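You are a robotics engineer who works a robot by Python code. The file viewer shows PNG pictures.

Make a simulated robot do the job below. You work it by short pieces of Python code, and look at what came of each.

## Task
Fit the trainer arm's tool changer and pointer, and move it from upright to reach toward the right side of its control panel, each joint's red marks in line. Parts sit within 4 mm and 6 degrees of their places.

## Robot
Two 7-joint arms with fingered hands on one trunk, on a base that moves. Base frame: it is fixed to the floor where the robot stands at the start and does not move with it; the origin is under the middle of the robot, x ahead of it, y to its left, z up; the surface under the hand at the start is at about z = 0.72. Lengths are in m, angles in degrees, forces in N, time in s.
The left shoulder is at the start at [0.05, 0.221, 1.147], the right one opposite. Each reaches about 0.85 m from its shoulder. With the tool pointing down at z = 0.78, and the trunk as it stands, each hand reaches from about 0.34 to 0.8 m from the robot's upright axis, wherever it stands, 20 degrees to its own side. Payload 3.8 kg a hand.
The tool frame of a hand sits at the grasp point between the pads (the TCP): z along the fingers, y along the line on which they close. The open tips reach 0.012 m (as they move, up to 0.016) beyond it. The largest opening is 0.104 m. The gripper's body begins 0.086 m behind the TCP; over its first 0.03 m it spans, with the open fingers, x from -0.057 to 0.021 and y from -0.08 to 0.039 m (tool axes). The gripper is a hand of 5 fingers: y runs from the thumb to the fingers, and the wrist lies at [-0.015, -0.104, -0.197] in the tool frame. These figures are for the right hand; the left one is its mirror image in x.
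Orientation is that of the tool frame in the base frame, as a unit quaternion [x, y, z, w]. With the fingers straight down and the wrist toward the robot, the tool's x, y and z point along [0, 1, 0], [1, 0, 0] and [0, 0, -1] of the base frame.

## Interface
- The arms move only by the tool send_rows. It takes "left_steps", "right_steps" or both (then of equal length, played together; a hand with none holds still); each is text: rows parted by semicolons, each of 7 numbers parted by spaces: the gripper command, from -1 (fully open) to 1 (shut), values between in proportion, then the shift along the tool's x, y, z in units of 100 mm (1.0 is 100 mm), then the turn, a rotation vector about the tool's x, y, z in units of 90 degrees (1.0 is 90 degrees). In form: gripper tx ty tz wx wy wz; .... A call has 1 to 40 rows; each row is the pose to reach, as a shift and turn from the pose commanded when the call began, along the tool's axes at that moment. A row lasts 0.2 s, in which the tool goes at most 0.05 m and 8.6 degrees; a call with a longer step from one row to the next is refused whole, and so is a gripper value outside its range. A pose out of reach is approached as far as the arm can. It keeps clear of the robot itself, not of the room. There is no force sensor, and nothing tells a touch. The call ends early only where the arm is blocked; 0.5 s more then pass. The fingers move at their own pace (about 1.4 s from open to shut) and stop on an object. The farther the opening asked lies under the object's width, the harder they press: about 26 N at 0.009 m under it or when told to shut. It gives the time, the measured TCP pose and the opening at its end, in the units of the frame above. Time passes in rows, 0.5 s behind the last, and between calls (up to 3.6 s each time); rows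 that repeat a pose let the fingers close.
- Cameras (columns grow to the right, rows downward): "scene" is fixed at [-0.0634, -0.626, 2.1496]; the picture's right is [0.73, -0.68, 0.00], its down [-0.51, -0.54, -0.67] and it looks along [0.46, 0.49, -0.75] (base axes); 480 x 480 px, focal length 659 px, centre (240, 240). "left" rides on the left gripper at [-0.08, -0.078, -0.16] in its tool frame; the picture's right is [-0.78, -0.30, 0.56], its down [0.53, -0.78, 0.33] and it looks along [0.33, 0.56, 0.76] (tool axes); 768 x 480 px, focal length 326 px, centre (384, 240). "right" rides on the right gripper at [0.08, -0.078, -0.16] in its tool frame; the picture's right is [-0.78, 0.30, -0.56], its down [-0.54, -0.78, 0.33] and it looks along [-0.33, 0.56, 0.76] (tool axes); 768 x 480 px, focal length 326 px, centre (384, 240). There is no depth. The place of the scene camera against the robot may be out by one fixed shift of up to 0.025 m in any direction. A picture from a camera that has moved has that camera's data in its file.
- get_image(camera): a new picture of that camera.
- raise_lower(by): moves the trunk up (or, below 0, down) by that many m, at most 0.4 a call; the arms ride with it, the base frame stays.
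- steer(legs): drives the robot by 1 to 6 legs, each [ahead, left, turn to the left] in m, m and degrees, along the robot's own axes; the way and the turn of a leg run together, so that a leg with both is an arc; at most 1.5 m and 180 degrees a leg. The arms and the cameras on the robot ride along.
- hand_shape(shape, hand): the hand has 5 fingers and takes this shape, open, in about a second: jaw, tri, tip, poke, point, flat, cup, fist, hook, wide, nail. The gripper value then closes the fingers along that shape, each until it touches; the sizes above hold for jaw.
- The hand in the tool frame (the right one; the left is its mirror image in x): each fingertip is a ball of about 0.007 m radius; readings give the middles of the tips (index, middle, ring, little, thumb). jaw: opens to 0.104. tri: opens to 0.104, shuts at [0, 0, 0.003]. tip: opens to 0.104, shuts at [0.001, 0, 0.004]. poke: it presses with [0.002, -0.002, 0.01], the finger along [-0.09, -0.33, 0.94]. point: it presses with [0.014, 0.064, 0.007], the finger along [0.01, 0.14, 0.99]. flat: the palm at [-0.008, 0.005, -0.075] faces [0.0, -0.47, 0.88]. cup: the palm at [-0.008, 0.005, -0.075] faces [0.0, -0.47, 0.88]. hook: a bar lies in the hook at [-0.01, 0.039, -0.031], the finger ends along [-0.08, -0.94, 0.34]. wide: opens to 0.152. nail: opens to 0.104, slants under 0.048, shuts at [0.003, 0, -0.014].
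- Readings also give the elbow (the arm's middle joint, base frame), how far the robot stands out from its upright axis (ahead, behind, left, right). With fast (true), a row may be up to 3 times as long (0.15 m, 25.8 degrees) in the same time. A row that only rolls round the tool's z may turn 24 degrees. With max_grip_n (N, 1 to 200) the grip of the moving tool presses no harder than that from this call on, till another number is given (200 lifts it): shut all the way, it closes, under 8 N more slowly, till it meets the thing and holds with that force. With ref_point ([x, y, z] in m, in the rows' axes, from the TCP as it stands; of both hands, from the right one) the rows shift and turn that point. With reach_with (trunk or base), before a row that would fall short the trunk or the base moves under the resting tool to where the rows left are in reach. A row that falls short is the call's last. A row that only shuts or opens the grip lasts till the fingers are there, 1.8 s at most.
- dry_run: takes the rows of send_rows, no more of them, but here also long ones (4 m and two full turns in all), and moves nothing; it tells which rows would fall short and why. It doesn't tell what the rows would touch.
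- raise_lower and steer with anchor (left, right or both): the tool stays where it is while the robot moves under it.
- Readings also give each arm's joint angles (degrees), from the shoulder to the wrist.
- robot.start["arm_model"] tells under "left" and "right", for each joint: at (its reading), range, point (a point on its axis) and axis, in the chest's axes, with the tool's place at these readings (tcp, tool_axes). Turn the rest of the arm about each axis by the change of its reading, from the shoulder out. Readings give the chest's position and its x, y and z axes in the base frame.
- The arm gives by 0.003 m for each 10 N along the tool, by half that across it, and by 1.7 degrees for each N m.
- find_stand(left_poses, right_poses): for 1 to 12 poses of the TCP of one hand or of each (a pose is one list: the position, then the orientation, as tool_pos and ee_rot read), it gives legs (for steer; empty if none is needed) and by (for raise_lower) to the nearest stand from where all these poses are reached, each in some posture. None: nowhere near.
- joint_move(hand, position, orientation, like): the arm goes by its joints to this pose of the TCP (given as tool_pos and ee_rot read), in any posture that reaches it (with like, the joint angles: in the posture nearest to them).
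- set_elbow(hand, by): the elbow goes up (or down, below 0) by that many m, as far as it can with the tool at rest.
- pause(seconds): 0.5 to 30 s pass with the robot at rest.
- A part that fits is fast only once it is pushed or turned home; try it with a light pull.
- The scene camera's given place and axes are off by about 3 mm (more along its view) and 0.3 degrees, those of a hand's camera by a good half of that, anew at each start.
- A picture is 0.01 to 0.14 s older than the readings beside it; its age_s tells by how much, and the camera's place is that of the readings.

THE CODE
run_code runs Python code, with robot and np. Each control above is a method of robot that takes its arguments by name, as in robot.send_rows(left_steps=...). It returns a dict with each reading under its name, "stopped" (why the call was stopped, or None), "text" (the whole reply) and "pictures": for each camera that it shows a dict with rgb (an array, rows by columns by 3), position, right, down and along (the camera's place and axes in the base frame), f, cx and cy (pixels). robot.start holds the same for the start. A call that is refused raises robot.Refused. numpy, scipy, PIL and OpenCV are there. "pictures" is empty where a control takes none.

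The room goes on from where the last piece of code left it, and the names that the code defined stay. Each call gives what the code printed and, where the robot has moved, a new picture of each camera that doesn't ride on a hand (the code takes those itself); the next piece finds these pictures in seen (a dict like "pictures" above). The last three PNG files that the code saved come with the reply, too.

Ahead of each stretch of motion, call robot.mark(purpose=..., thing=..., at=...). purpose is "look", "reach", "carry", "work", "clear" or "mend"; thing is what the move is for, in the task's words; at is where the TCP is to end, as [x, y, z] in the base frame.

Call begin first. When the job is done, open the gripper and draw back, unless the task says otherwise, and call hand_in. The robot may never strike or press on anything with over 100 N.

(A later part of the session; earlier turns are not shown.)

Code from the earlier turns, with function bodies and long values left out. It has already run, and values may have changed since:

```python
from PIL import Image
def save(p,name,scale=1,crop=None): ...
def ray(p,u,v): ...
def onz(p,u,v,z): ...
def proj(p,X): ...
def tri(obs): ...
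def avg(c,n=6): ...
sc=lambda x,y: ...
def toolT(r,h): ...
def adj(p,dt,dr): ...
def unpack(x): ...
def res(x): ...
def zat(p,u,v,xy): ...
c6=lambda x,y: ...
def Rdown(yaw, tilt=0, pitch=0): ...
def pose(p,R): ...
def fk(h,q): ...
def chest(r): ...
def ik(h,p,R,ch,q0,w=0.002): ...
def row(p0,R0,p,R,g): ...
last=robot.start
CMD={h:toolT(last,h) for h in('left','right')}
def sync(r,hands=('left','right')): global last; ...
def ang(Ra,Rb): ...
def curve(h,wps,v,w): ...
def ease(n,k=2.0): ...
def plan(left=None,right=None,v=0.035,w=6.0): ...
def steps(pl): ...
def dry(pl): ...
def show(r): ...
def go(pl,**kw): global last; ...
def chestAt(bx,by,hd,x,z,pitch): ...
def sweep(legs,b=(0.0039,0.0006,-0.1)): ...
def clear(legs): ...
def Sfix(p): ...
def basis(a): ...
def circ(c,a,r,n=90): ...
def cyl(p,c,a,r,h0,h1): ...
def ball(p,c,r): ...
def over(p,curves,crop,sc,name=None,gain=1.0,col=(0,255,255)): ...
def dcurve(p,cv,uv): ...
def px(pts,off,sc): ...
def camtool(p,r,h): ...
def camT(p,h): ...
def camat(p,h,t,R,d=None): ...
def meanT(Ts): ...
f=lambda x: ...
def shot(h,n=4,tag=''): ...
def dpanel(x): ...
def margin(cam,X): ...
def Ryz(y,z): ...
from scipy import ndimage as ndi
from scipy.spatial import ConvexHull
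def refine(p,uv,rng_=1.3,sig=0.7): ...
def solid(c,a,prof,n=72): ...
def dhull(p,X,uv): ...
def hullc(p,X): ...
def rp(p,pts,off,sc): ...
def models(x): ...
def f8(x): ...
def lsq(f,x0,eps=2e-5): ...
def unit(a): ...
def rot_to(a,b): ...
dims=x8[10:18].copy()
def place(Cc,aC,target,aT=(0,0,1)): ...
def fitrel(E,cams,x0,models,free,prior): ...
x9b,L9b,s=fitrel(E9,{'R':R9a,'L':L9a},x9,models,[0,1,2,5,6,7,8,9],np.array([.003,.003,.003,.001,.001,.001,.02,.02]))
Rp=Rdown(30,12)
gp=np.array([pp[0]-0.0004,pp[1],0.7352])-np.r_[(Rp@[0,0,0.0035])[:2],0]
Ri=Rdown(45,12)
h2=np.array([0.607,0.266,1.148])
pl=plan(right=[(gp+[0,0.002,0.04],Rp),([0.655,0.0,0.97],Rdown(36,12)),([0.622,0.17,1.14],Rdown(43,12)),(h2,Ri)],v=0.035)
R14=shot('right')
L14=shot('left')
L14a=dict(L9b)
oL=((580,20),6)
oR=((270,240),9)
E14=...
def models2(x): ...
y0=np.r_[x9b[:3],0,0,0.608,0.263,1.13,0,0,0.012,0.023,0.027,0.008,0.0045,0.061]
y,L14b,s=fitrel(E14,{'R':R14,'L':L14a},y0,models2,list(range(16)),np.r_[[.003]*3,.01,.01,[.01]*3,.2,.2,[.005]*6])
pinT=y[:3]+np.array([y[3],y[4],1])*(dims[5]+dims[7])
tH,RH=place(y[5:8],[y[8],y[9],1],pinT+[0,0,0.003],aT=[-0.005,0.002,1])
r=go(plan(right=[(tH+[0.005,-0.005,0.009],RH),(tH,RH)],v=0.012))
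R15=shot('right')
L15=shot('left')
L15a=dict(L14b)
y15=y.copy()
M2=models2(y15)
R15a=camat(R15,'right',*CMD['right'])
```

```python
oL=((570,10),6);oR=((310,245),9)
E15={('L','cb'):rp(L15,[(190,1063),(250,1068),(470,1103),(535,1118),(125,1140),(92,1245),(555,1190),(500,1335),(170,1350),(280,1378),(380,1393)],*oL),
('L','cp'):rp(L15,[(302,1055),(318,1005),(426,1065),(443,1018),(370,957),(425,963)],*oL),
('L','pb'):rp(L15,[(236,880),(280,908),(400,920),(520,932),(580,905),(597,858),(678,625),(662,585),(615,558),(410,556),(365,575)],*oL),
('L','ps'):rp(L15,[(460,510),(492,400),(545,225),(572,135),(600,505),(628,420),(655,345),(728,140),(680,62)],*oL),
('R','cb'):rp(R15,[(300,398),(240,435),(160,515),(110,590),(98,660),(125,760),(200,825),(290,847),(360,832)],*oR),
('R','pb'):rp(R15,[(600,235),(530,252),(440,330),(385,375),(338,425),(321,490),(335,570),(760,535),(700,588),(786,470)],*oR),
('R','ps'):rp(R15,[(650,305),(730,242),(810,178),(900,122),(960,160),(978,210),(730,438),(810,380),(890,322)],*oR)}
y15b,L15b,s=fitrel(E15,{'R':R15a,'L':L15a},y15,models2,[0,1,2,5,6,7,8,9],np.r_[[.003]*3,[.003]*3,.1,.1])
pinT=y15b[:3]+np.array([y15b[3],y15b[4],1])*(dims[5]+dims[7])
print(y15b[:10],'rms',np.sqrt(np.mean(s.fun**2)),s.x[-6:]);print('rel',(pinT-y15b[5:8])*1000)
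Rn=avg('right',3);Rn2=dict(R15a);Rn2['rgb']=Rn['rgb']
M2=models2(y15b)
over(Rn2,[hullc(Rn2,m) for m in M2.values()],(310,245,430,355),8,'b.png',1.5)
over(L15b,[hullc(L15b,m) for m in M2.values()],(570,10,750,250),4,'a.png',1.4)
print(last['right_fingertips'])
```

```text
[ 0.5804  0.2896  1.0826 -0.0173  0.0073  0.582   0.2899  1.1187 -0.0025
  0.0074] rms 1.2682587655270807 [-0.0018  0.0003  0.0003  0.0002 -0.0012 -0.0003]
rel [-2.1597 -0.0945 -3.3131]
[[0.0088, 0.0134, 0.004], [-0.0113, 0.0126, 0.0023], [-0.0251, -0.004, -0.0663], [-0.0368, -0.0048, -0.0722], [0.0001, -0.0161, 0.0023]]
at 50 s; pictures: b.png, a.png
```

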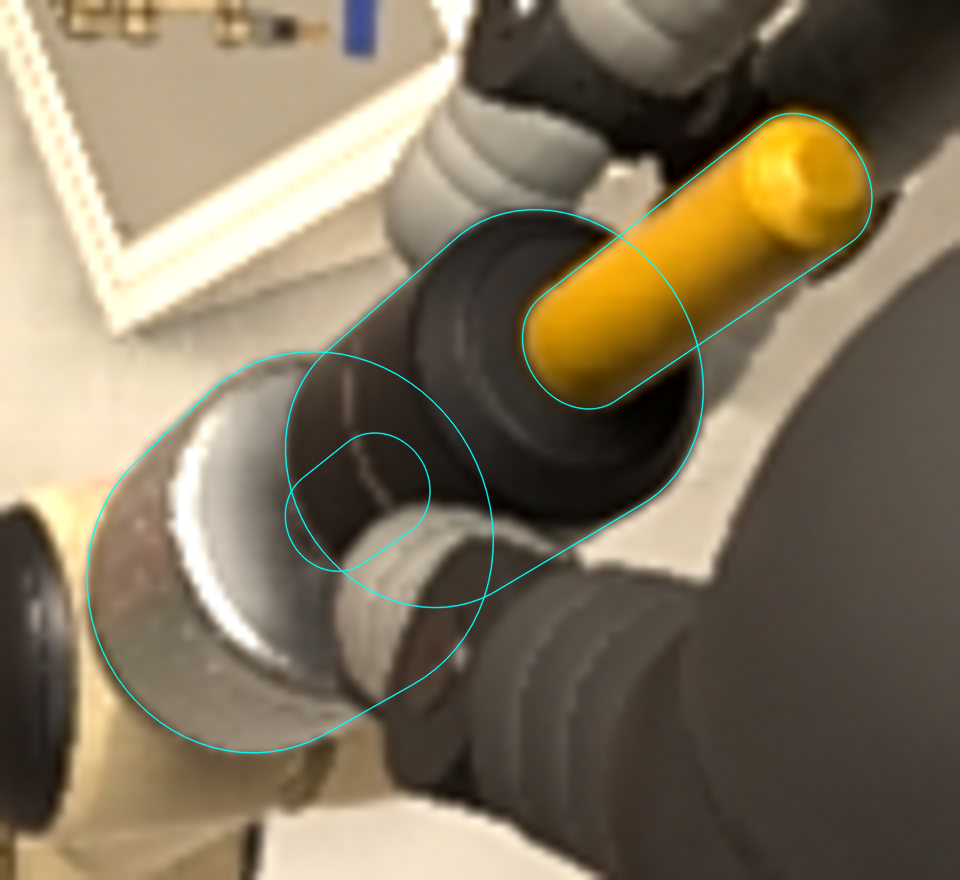

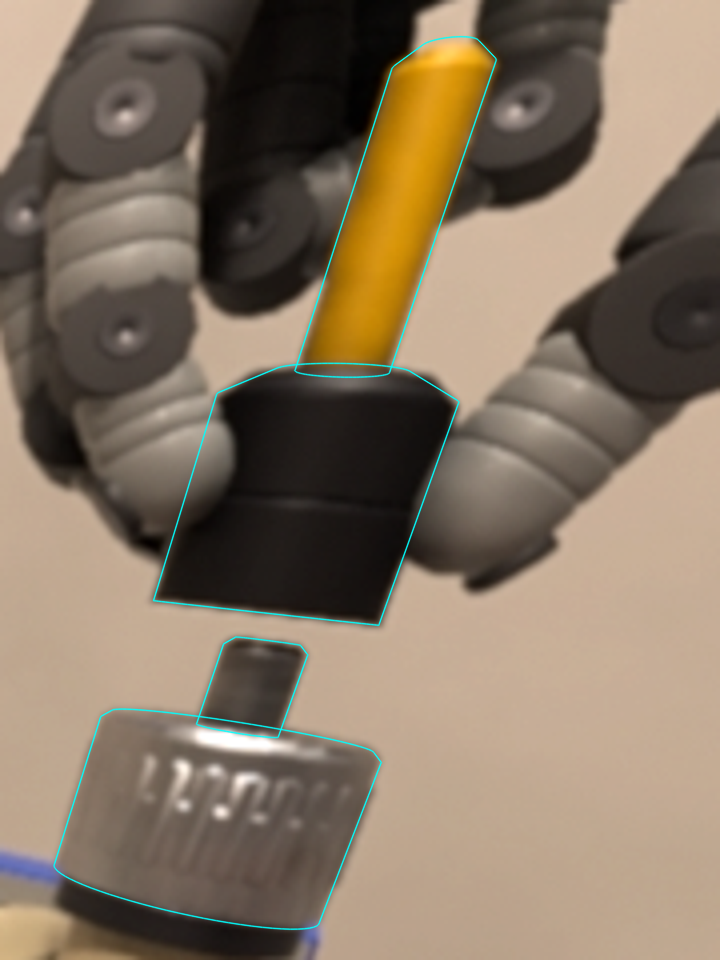

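```python
t,R=CMD['right'];d=np.array([-0.002,-0.0001,0]);tS=t+d+[0,0,-0.0145]
robot.mark(purpose='work',thing='pointer',at=list(tS))
pl={'right':[(t+d*a+[0,0,dz],R,1.0) for a,dz in((0.6,-0.0003),(1,-0.0012),(1,-0.003),(1,-0.0052),(1,-0.0073))]}
r=go(pl);print(r['right_fingertips'])
R16=shot('right');L16=shot('left')
L16a=dict(L15b);L16a['rgb']=L16['rgb']
y16=y15b.copy();y16[5:8]+=d+[0,0,-0.0073];M2=models2(y16)
over(L16a,[hullc(L16a,m) for m in M2.values()],(570,10,750,250),5,'a.png',1.4)
```

```text
left [0.5982 0.4022 1.0265] err mm [-1.8  0.2  1.5] deg [ 0.  -0.   0.1] gap 0.1035 q [12.4, 12.0, -20.4, 93.3, 85.3, -35.8, -24.2] elbow [0.0857, 0.4493, 1.0262]
right [0.579  0.2885 1.1351] err mm [-1.1 -0.3  5.3] deg [ 0.1 -0.2 -0.1] gap 0.0143 q [38.5, 43.6, -28.6, 129.3, 48.2, -90.9, 41.8] elbow [0.5076, -0.0948, 1.1458]
stopped None base [0.1466, 0.1634, 31.7] chest [0.1254, 0.1535, 1.3045] [0.8496, 0.5271, -0.0183] t 50.8
[[0.0101, 0.0137, 0.0043], [-0.0079, 0.013, 0.0047], [-0.0251, -0.004, -0.0663], [-0.0368, -0.0048, -0.0722], [0.0001, -0.0161, 0.0023]]
at 51 s; pictures: scene, a.png
```

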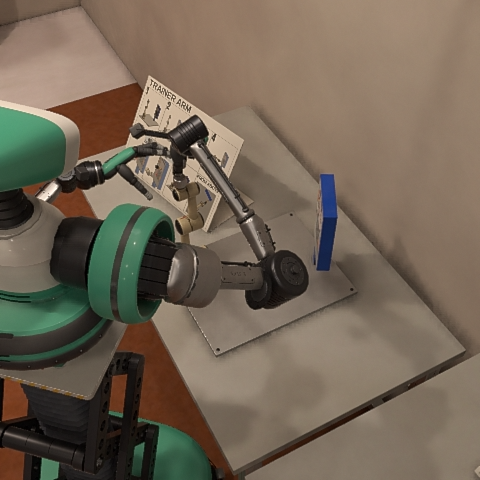

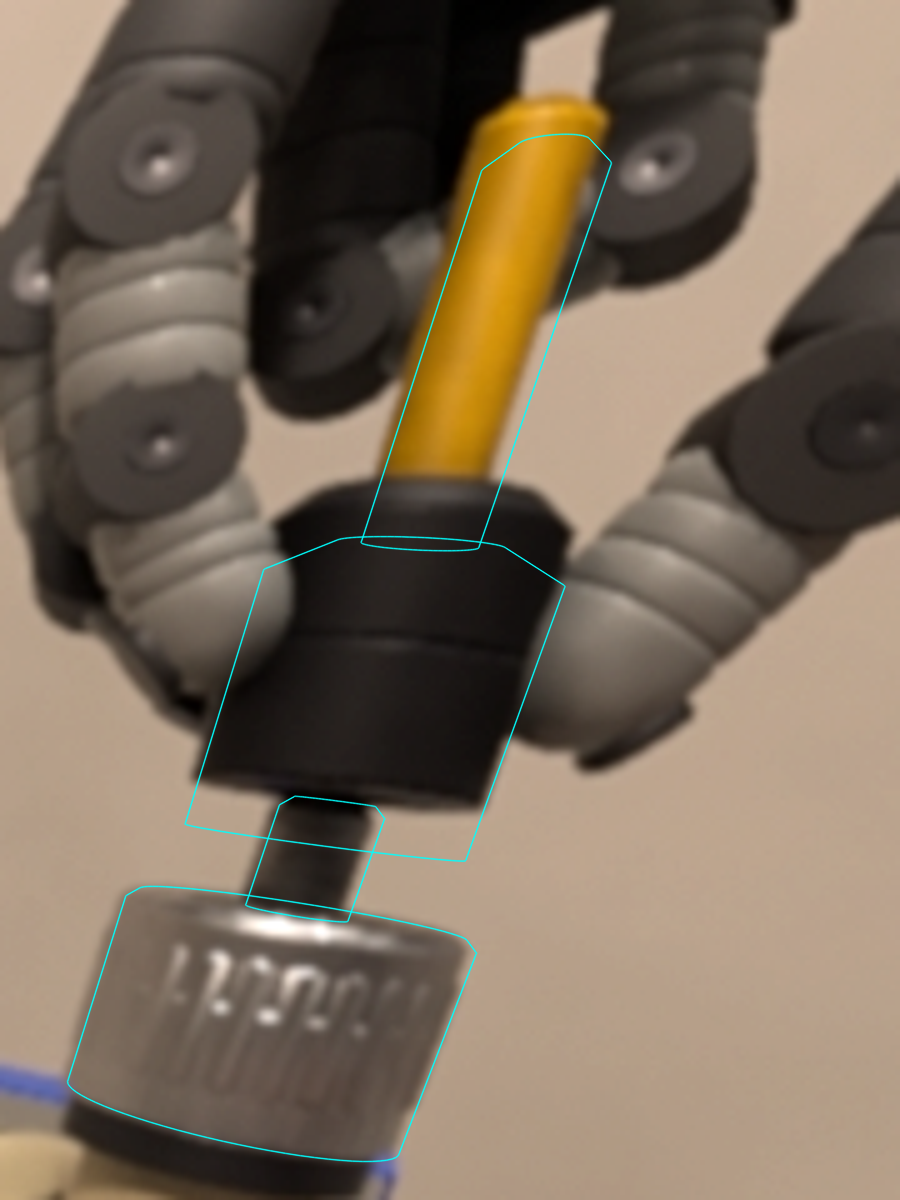

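```python
R16a=camat(R16,'right',*R16['T'])
a=over(R15a,[],(310,245,440,355),5,None,1.5);b=over(R16a,[],(310,245,440,355),5,None,1.5)
Image.fromarray(np.hstack([a,b])).save('c.png')
over(R16a,[],(310,245,440,355),9,'b.png',1.5)
over(L16a,[],(590,130,700,220),12,'a.png',2.2)
```

```text
at 51 s; pictures: c.png, b.png, a.png
```

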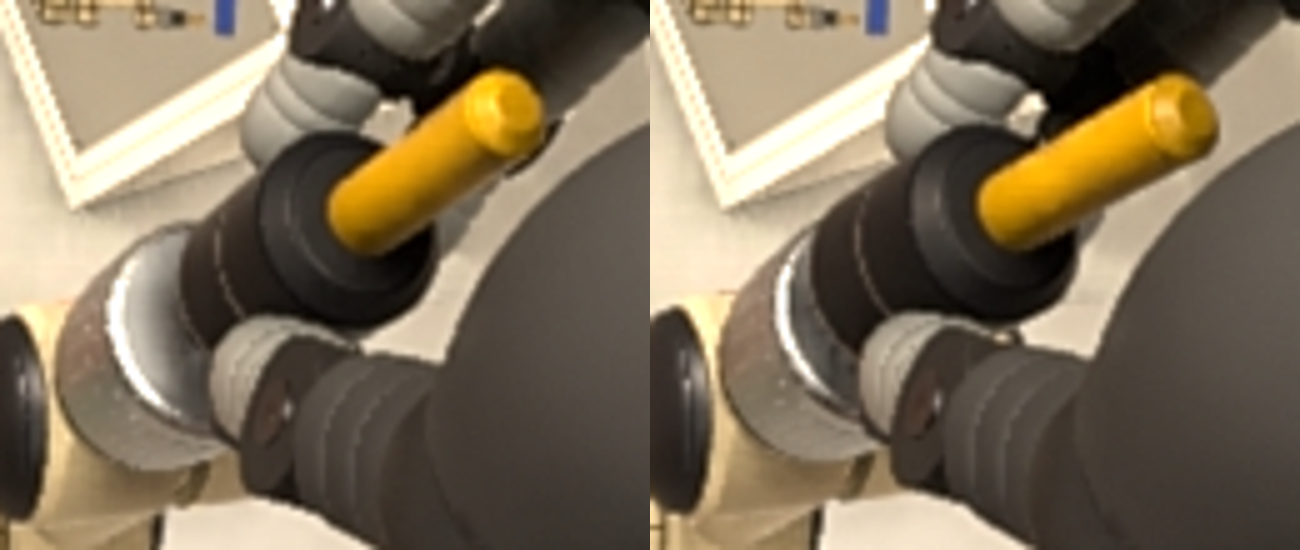

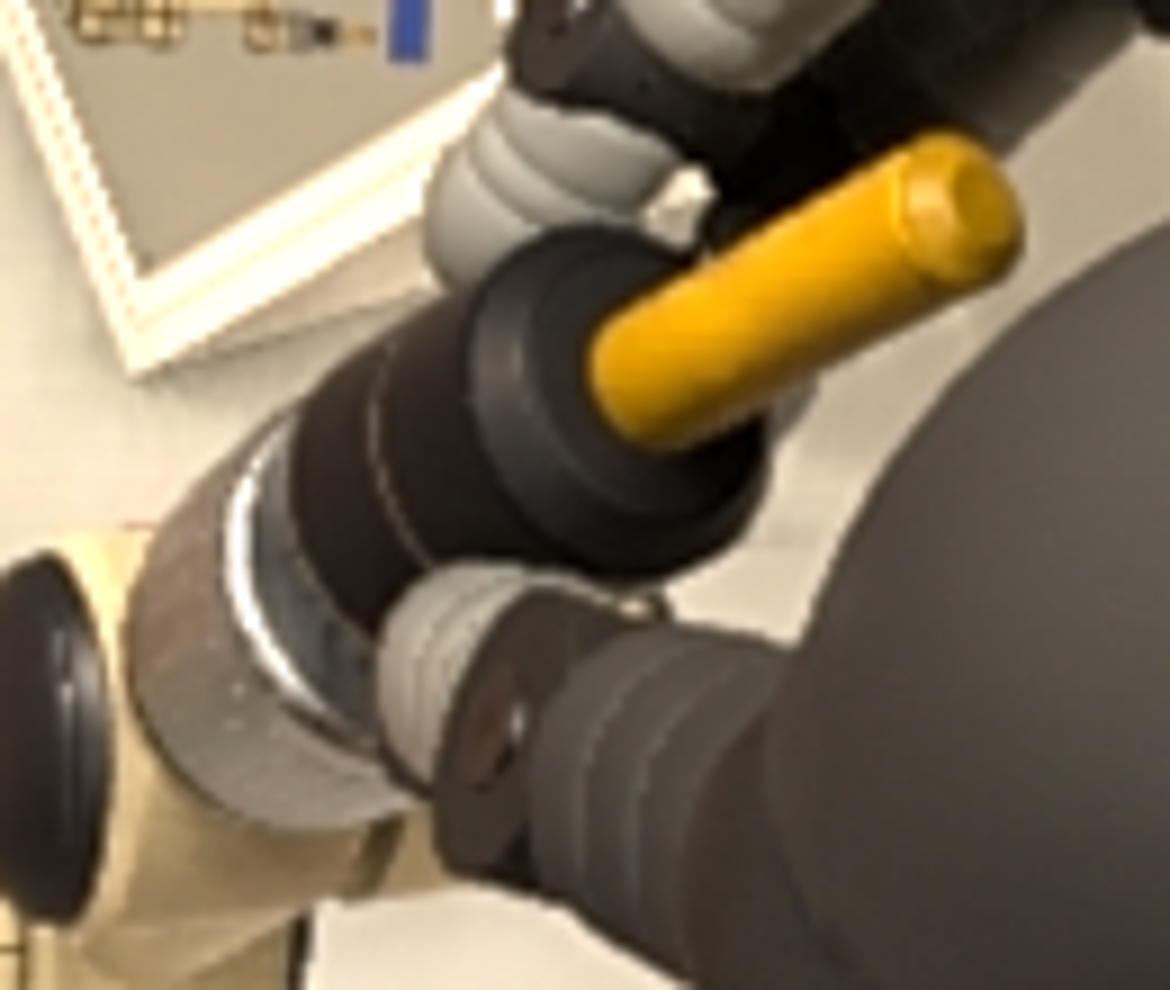

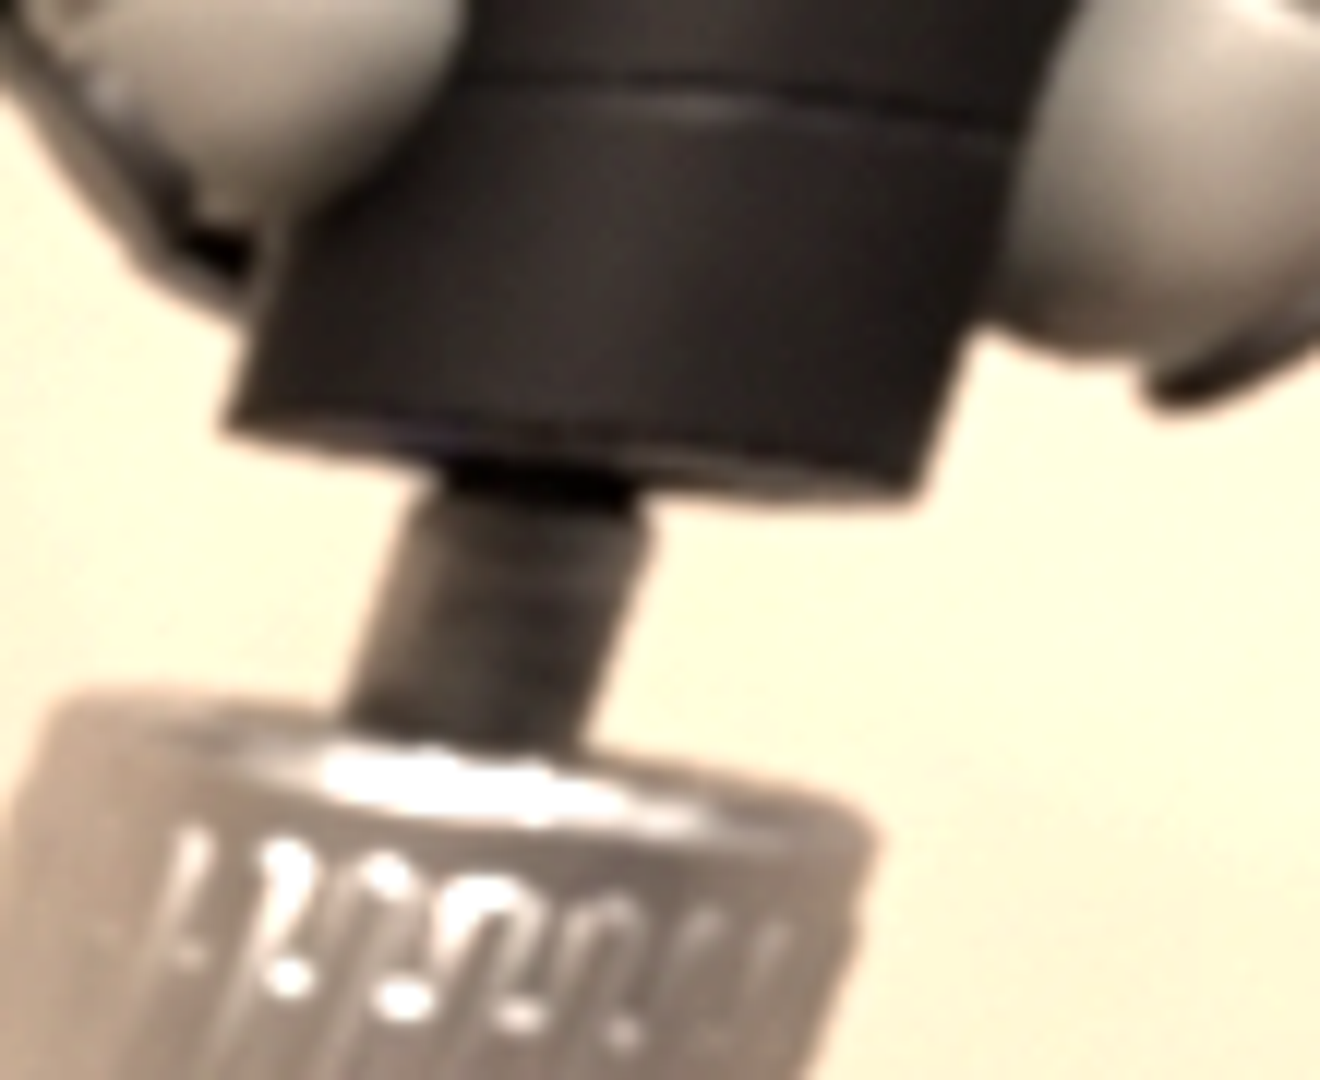

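```python
oL=((570,10),5);oL2=((590,130),12);oR=((310,245),9)
E16={('L','cb'):np.vstack([rp(L16,[(150,888),(200,891),(390,921),(445,932),(105,950),(78,1035),(462,990),(415,1115),(140,1125),(230,1149),(320,1160)],*oL)]),
('L','cp'):rp(L16,[(355,680),(390,570),(600,700),(635,595)],*oL2),
('L','pb'):np.vstack([rp(L16,[(232,395),(290,450),(390,468),(720,506),(850,509),(932,460),(958,380)],*oL2),rp(L16,[(570,550),(555,510),(510,483),(350,482),(305,503)],*oL)]),
('L','ps'):rp(L16,[(385,450),(410,365),(450,235),(470,160),(498,450),(520,385),(543,320),(598,150),(550,94)],*oL),
('R','cb'):rp(R16,[(270,425),(215,475),(160,545),(128,640),(145,725),(210,800),(300,832),(370,820)],*oR),
('R','pb'):rp(R16,[(600,224),(530,242),(420,308),(350,355),(305,410),(292,490),(310,555),(350,615),(745,530),(690,568),(770,450)],*oR),
('R','ps'):rp(R16,[(660,285),(760,228),(860,168),(940,130),(1005,170),(1025,230),(740,418),(830,372),(930,320)],*oR)}
y0=y15b.copy();y0[5:8]+=[-0.003,0.001,-0.003];y0[8:10]=[0.06,-0.06]
y16,L16b,s=fitrel(E16,{'R':R16a,'L':L16a},y0,models2,[0,1,2,5,6,7,8,9],np.r_[[.003]*3,[.005]*3,.2,.2])
pinT=y16[:3]+np.array([y16[3],y16[4],1])*(dims[5]+dims[7])
print(y16[:10],'rms',np.sqrt(np.mean(s.fun**2)),s.x[-6:]);print('rel',(pinT-y16[5:8])*1000)
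M2=models2(y16)
over(R16a,[hullc(R16a,m) for m in M2.values()],(310,245,440,355),8,'b.png',1.5)
over(L16b,[hullc(L16b,m) for m in M2.values()],(570,10,750,250),4,'a.png',1.4)
print(R16['T'][0],CMD['right'][0])
```

```text
[ 0.5798  0.2907  1.0835 -0.0173  0.0073  0.5773  0.2928  1.1172  0.0832
 -0.0548] rms 1.3578856610871475 [-0.0004  0.0002  0.0007 -0.0006 -0.0014 -0.0001]
rel [ 1.9405 -1.8332 -0.8752]
[0.5801 0.2896 1.1349] [0.5801 0.2888 1.1298]
at 51 s; pictures: b.png, a.png
```

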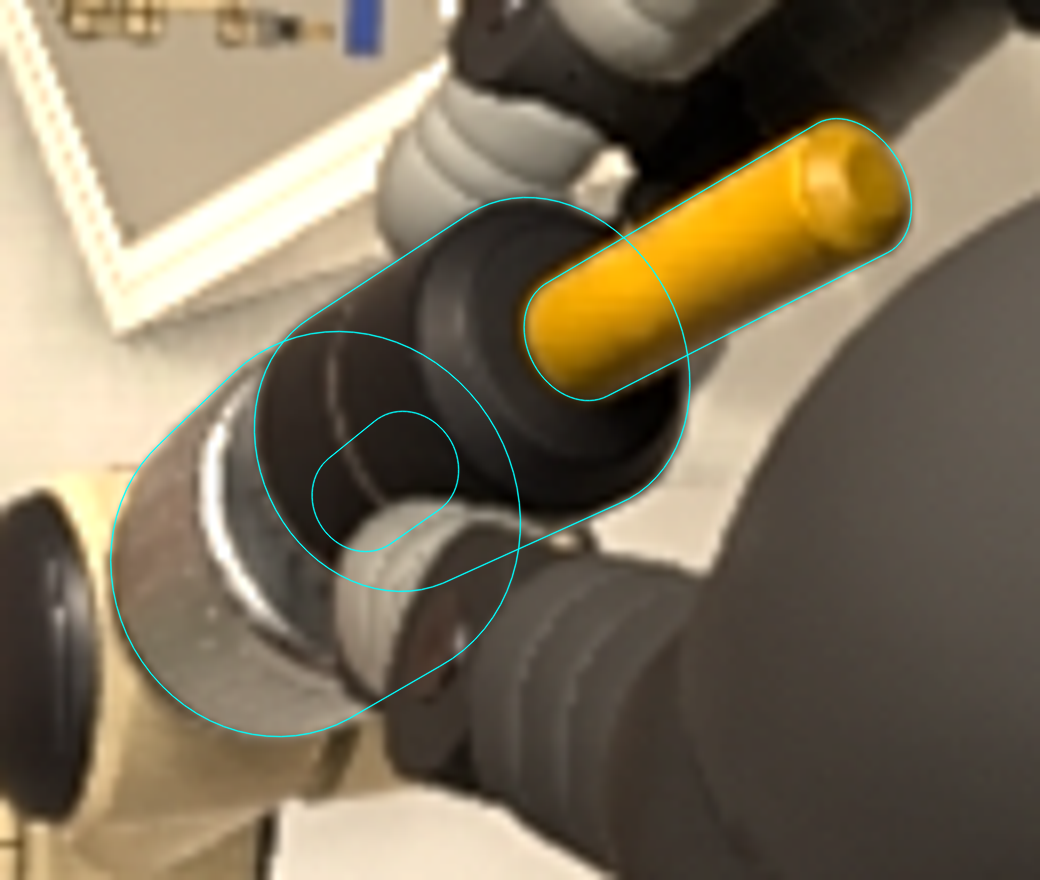

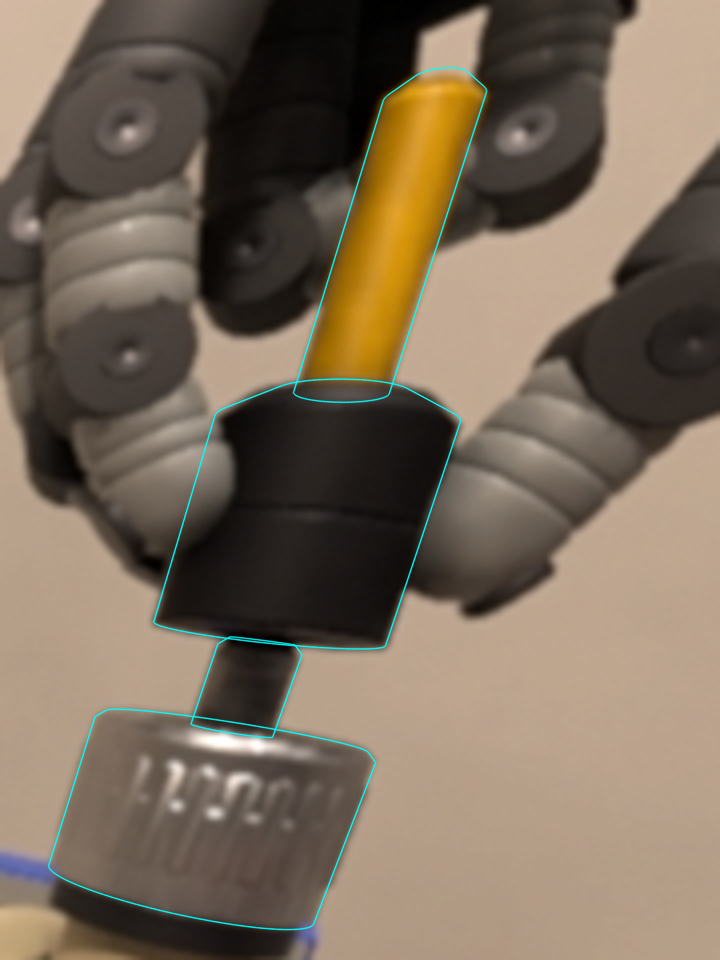

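```python
def snap(p,X,uv,rng_):
    H=ConvexHull(proj(p,X));D=uv@H.equations[:,:2].T+H.equations[:,2];k=D.argmax(1);N=H.equations[k,:2];base=uv-N*D.max(1)[:,None]
    im=p['rgb'].astype(float);out=[]
    s=np.arange(-rng_-1,rng_+1.01,0.1)
    for b,n in zip(base,N):
        tt=np.array([-n[1],n[0]]);prof=0
        for o in(-1,0,1):
            P_=b+o*tt+s[:,None]*n
            prof=prof+np.stack([ndi.map_coordinates(im[...,c],[P_[:,1]-0.5,P_[:,0]-0.5],order=1) for c in range(3)],-1)
        g=np.linalg.norm(ndi.gaussian_filter1d(prof,7,axis=0,order=1),axis=1)*np.exp(-0.5*(s/(rng_*1.2))**2);g[np.abs(s)>rng_]=0
        out.append(b+n*s[g.argmax()])
    return np.array(out)
def track(E,cams,xprev,camsprev,x0,models,free,prior):
    # carry the edge points along with the model, then snap them to the picture
    Mp=models(xprev);M0=models(x0)
    E2={(c,k):uv+(proj(cams[c],M0[k]).mean(0)-proj(camsprev[c],Mp[k]).mean(0)) for (c,k),uv in E.items()}
    x=x0;L=cams['L']
    for rg in(5,4,3,2,1.5):
        M=models(x);cs={'R':cams['R'],'L':L}
        E2={(c,k):snap(cs[c],M[k],uv,rg if k[0]=='p' else min(rg,3)) for (c,k),uv in E2.items()}
        x,L,s=fitrel(E2,cams,x,models,free,prior)
    return x,L,s,E2
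t=R16['T'][0];R=CMD['right'][1];Q=rot_to([y16[8],y16[9],1],[0,0,1])
tH=pinT+[0,0,0.002]+Q@(t-y16[5:8]);RH=Q@R
robot.mark(purpose='mend',thing='pointer',at=list(tH))
r=go(plan(right=[(t+[0,0,0.001],R),(tH,RH)],v=0.004,w=2.5),max_grip_n=12);print(r['right_fingertips'])
def measure(Eprev,yprev,camsprev,bottom):
    Rn=shot('right');Ln=shot('left');La=dict(camsprev['L']);La['rgb']=Ln['rgb'];Ra=camat(Rn,'right',*CMD['right'])
    y0=yprev.copy();y0[5:8]=bottom;y0[8:10]=0
    yy,Lb,s,E=track(Eprev,{'R':Ra,'L':La},yprev,camsprev,y0,models2,[0,1,2,5,6,7,8,9],np.r_[[.003]*3,[.005]*3,.2,.2])
    pin=yy[:3]+np.array([yy[3],yy[4],1])*(dims[5]+dims[7])
    print(yy[:10],'rms',np.sqrt(np.mean(s.fun**2)));print('rel',(pin-yy[5:8])*1000)
    M2=models2(yy)
    over(Ra,[hullc(Ra,m) for m in M2.values()],(310,245,440,355),8,'b.png',1.5)
    over(Lb,[hullc(Lb,m) for m in M2.values()],(570,10,750,250),4,'a.png',1.4)
    return E,yy,{'R':Ra,'L':Lb},pin
E17,y17,C17,pin17=measure(E16,y16,{'R':R16a,'L':L16b},pinT+[0,0,0.002])
```

```text
left [0.5985 0.4027 1.0262] err mm [-1.5  0.7  1.2] deg [0.2 0.  0.2] gap 0.1035 q [12.4, 12.0, -20.4, 93.3, 85.3, -35.8, -24.2] elbow [0.0857, 0.4493, 1.0262]
right [0.5788 0.2904 1.1374] err mm [-1.7  1.7  1. ] deg [ 0.2  0.1 -0. ] gap 0.0158 q [41.4, 43.0, -32.3, 130.4, 44.2, -94.1, 41.6] elbow [0.5149, -0.0877, 1.1507]
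stopped None base [0.1465, 0.1634, 31.7] chest [0.1258, 0.154, 1.3044] [0.8495, 0.5272, -0.0189] t 52.3
[[0.0087, 0.0147, 0.0043], [-0.009, 0.0115, 0.0028], [-0.0251, -0.004, -0.0663], [-0.0368, -0.0048, -0.0722], [0.0008, -0.0173, 0.003]]
[ 0.5802  0.29    1.0837 -0.0173  0.0073  0.5793  0.29    1.1183 -0.0371
  0.0193] rms 1.0867132509250668
rel [ 0.3845  0.1741 -1.693 ]
at 52 s; pictures: scene, b.png, a.png
```

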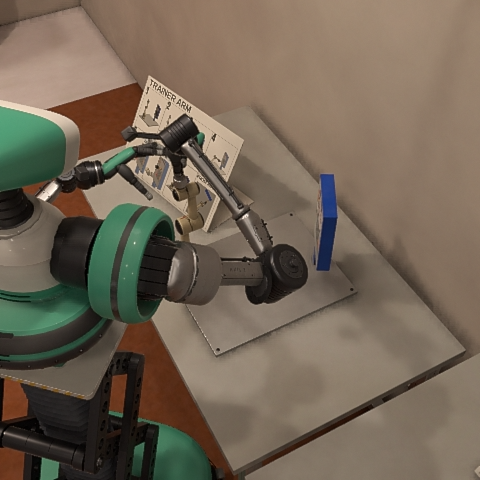

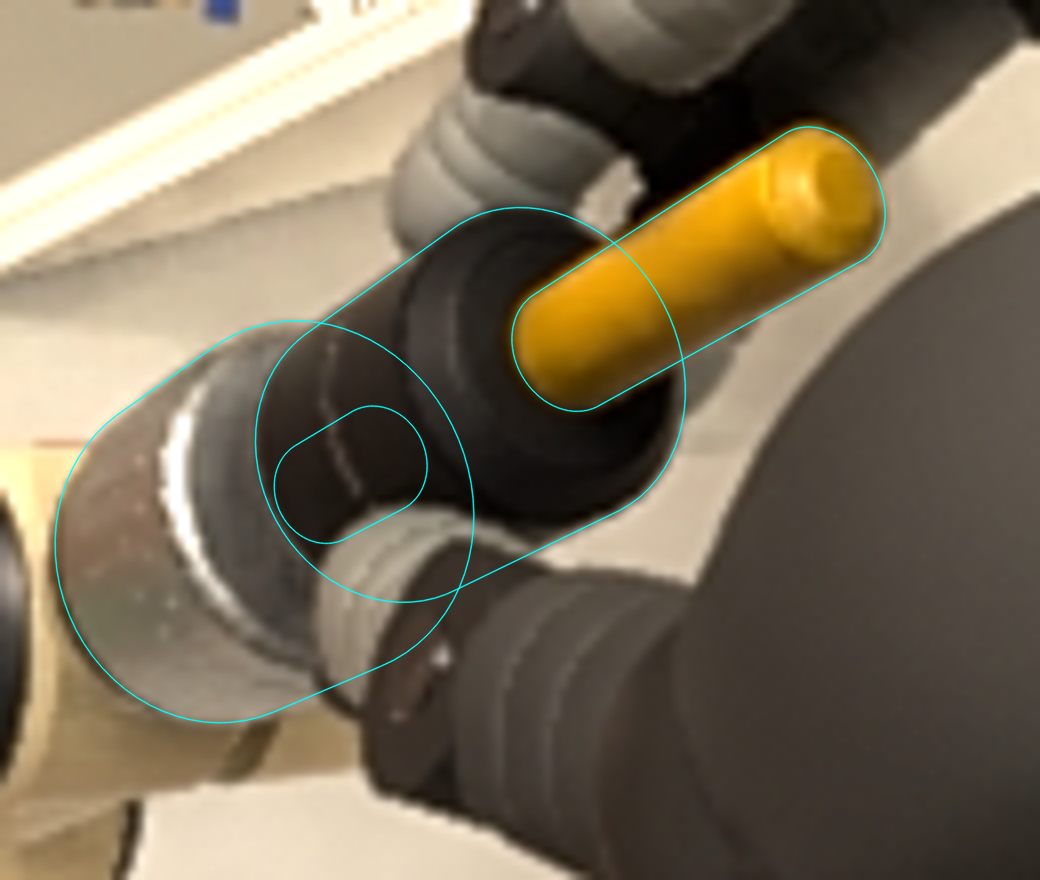

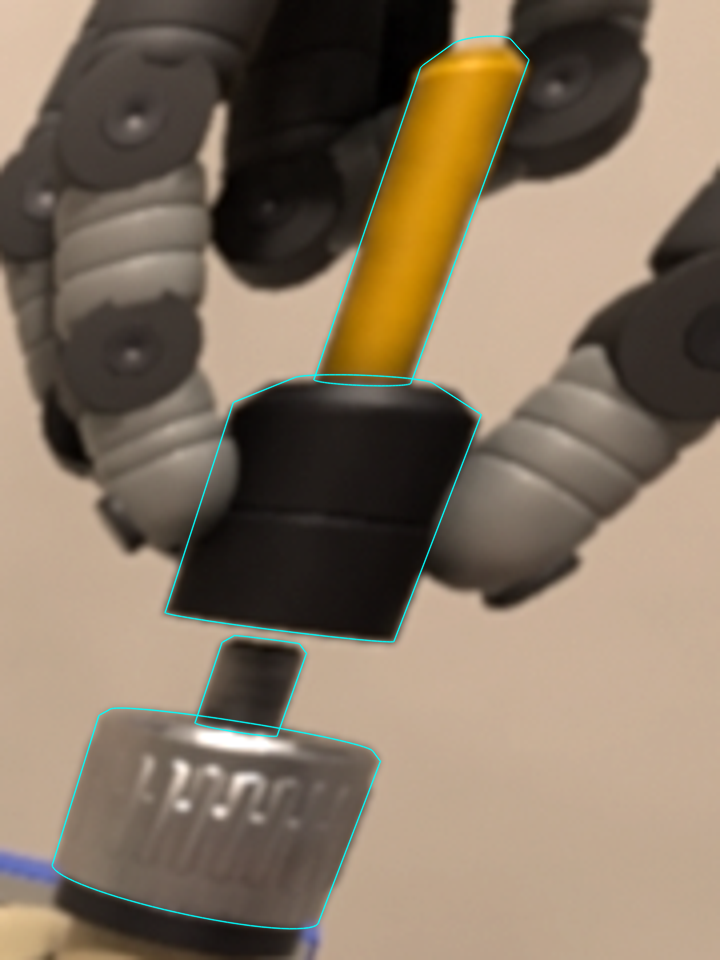

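```python
tA,RA=place(y17[5:8],[y17[8],y17[9],1],pin17+[0.0002,-0.0001,0.0008],aT=[-0.012,0.006,1])
robot.mark(purpose='work',thing='pointer',at=list(tA+[0,0,-0.012]))
r=go({'right':[(tA+[0,0,dz],RA,1.0) for dz in(0,-0.001,-0.0024,-0.0038)]});print(r['right_fingertips'])
E18,y18,C18,pin18=measure(E17,y17,C17,pin17+[0,0,-0.002])
```

```text
left [0.5985 0.4025 1.0263] err mm [-1.5  0.5  1.3] deg [ 0.1 -0.1  0.1] gap 0.1035 q [12.4, 12.0, -20.4, 93.3, 85.3, -35.8, -24.2] elbow [0.0857, 0.4493, 1.0262]
right [0.5808 0.2883 1.1341] err mm [-0.8 -0.2  2.5] deg [ 0.2  0.1 -0.1] gap 0.0157 q [40.3, 43.3, -31.3, 129.8, 45.3, -92.9, 41.5] elbow [0.5139, -0.0906, 1.1492]
stopped None base [0.1465, 0.1634, 31.7] chest [0.1257, 0.1538, 1.3044] [0.8495, 0.5272, -0.0188] t 53.4
[[0.0087, 0.0147, 0.0043], [-0.009, 0.0115, 0.0028], [-0.0251, -0.004, -0.0663], [-0.0368, -0.0048, -0.0722], [0.0008, -0.0173, 0.003]]
[ 0.5798  0.2901  1.0829 -0.0173  0.0073  0.5798  0.29    1.1137 -0.0155
  0.0079] rms 0.9717079666506253
rel [-0.5564  0.3429  2.0291]
at 53 s; pictures: scene, b.png, a.png
```

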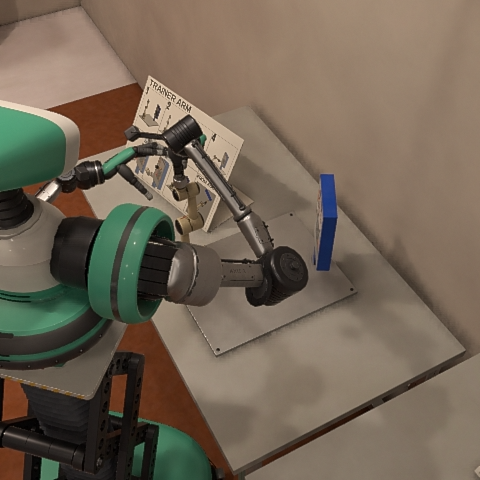

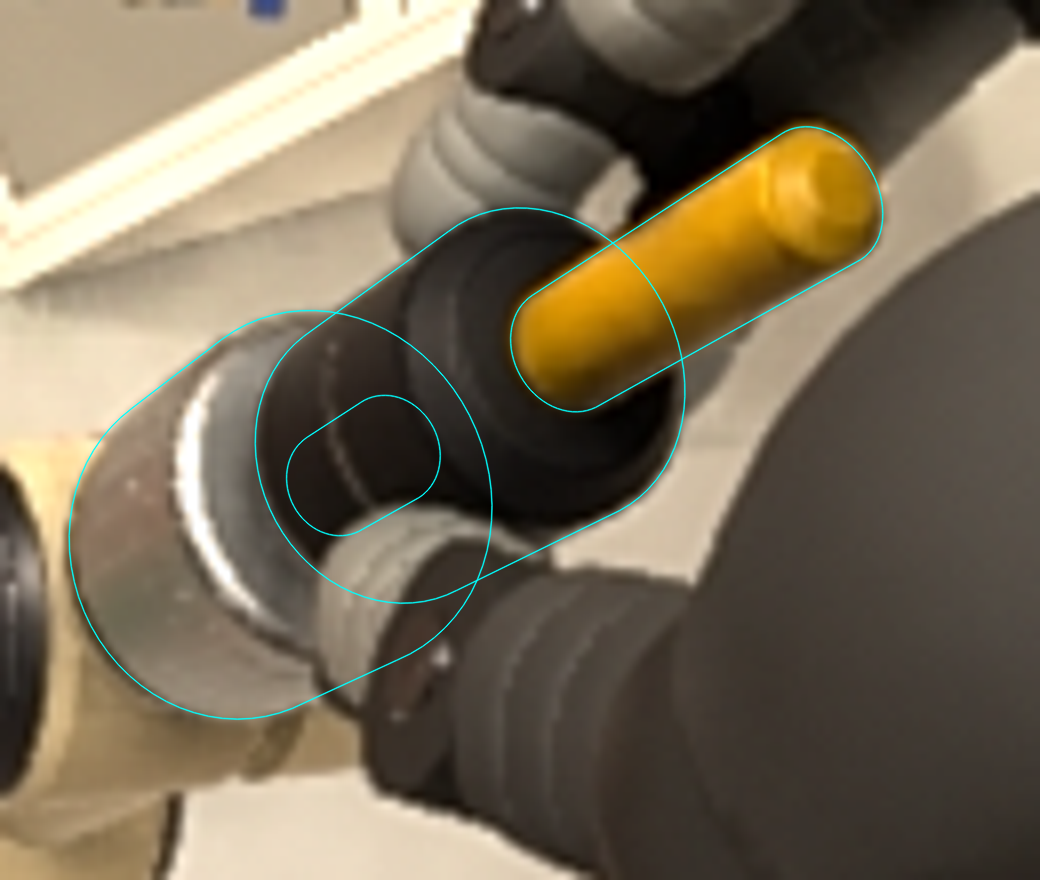

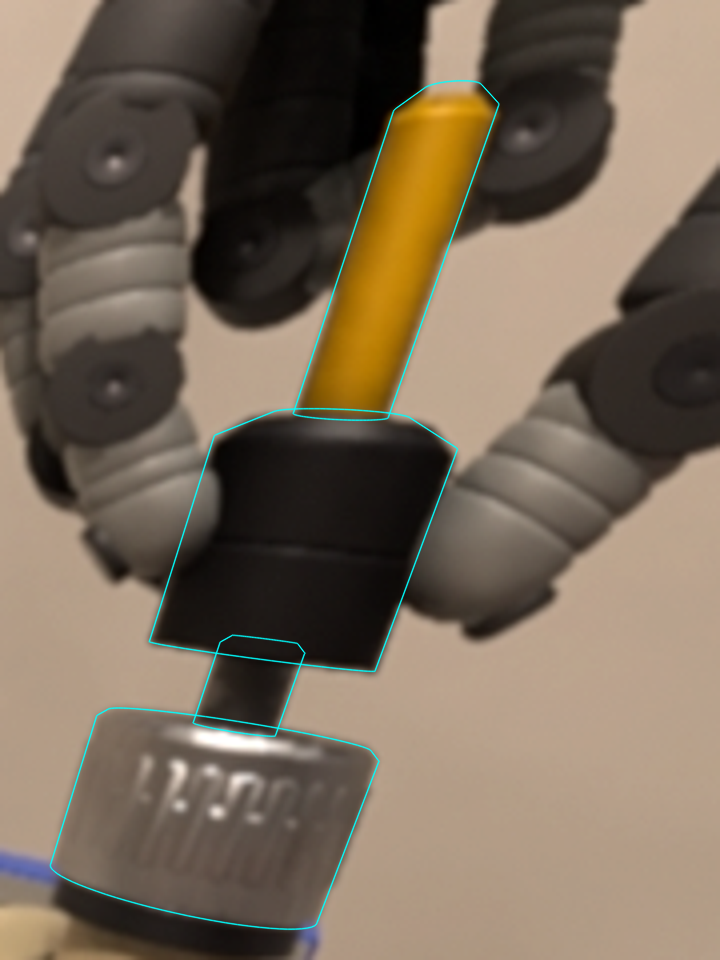

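```python
t,R=CMD['right'];tS=t+[-0.0003,0.0002,-0.0085]
robot.mark(purpose='work',thing='pointer',at=list(tS))
r=go(plan(right=[(t+[-0.0003,0.0002,-0.002],R),(tS+[0,0,-0.002],R)],v=0.003));print(r['right_fingertips'])
E19,y19,C19,pin19=measure(E18,y18,C18,pin18+[0,0,-0.0108])
```

```text
left [0.5985 0.4022 1.0263] err mm [-1.5  0.2  1.3] deg [ 0.1 -0.1  0.1] gap 0.1035 q [12.4, 12.0, -20.4, 93.3, 85.3, -35.8, -24.2] elbow [0.0857, 0.4493, 1.0262]
right [0.5803 0.29   1.1249] err mm [-1.   1.3  3.8] deg [ 0.2 -0.  -0.2] gap 0.0157 q [38.9, 43.6, -31.8, 130.0, 44.1, -91.6, 41.5] elbow [0.5114, -0.0907, 1.1444]
stopped None base [0.1466, 0.1634, 31.7] chest [0.1258, 0.1535, 1.3044] [0.8495, 0.5272, -0.0186] t 54.7
[[0.0087, 0.0147, 0.0043], [-0.009, 0.0115, 0.0028], [-0.0251, -0.004, -0.0663], [-0.0368, -0.0048, -0.0722], [0.0008, -0.0173, 0.003]]
[ 0.5788  0.2898  1.0822 -0.0173  0.0073  0.5785  0.2899  1.1044 -0.0055
  0.008 ] rms 1.114432119849901
rel [-0.2272  0.1659 10.6267]
at 55 s; pictures: scene, b.png, a.png
```

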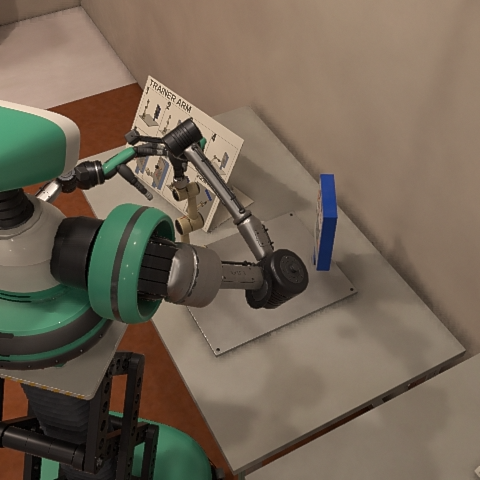

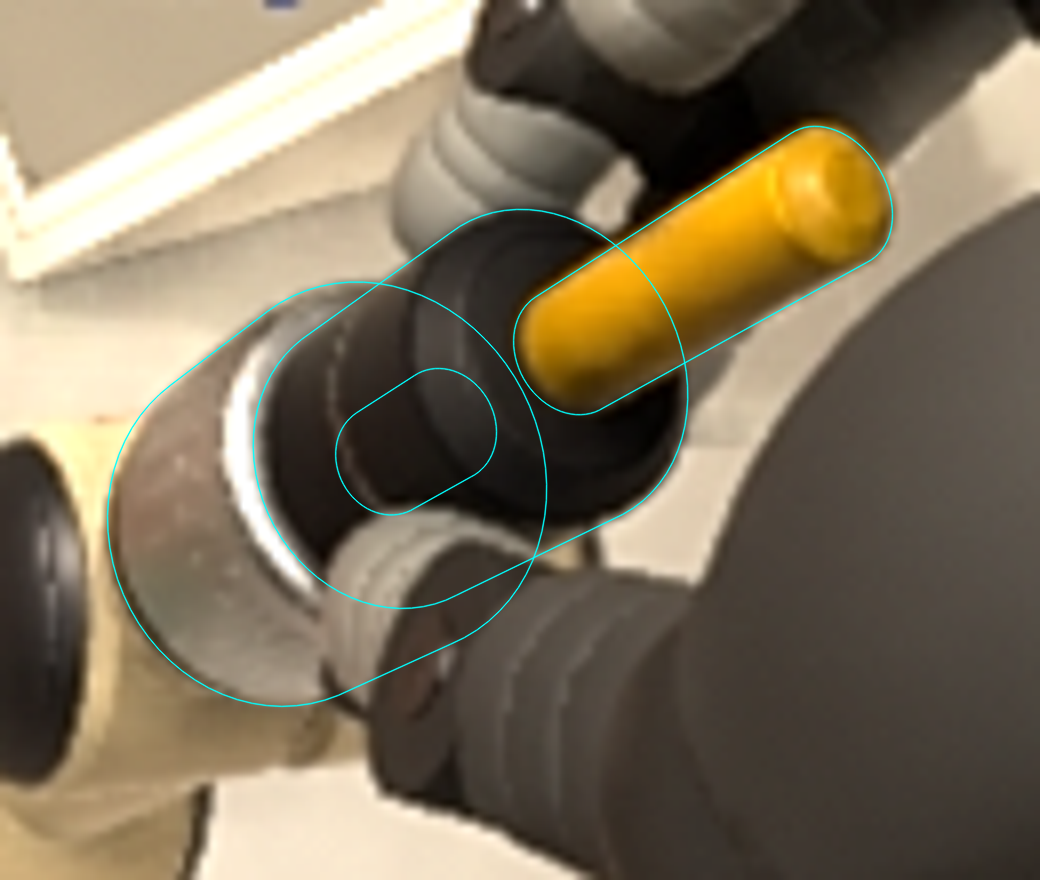

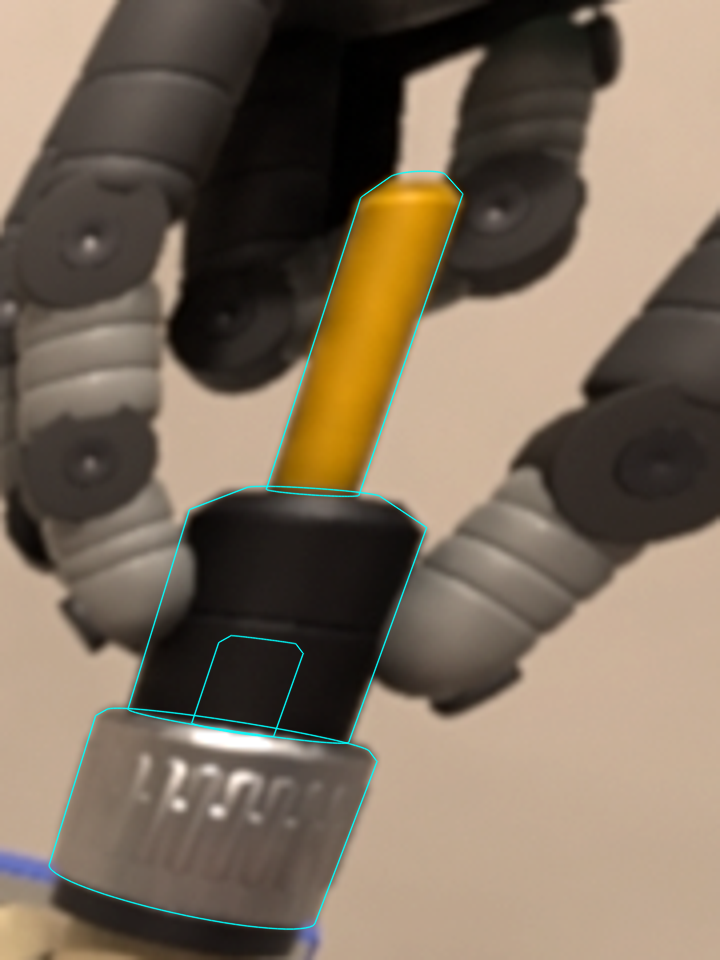

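```python
robot.mark(purpose='work',thing='pointer',at=list(tS))
r=go({'right':[(tS+[0,0,dz],R,1.0) for dz in(-0.0025,-0.004,-0.0055,-0.0055,-0.002,0.001,0.0034)]},max_grip_n=22);print(r['right_fingertips'])
E20,y20,C20,pin20=measure(E19,y19,C19,pin19+[0,0,-0.0105])
```

```text
left [0.5983 0.4045 1.0253] err mm [-1.7  2.5  0.3] deg [-0.  0.  0.] gap 0.1035 q [12.4, 12.0, -20.4, 93.3, 85.3, -35.7, -24.2] elbow [0.0857, 0.4493, 1.0262]
right [0.58   0.2905 1.1253] err mm [-1.3  1.8 -1.2] deg [-0.   0.3 -0.1] gap 0.0144 q [39.2, 43.5, -31.8, 129.9, 44.4, -92.0, 41.5] elbow [0.5108, -0.0907, 1.1435]
stopped None base [0.1465, 0.1635, 31.7] chest [0.1262, 0.1537, 1.3048] [0.8494, 0.5273, -0.0193] t 56.3
[[0.0092, 0.0142, 0.0041], [-0.0104, 0.0125, 0.0041], [-0.0251, -0.004, -0.0663], [-0.0367, -0.0063, -0.0701], [-0.0002, -0.0163, 0.0025]]
[ 0.5812  0.2902  1.0813 -0.0173  0.0073  0.5807  0.2902  1.1035 -0.0116
  0.0071] rms 1.623293082747957
rel [-0.0909  0.2395 10.6216]
at 56 s; pictures: scene, b.png, a.png
```

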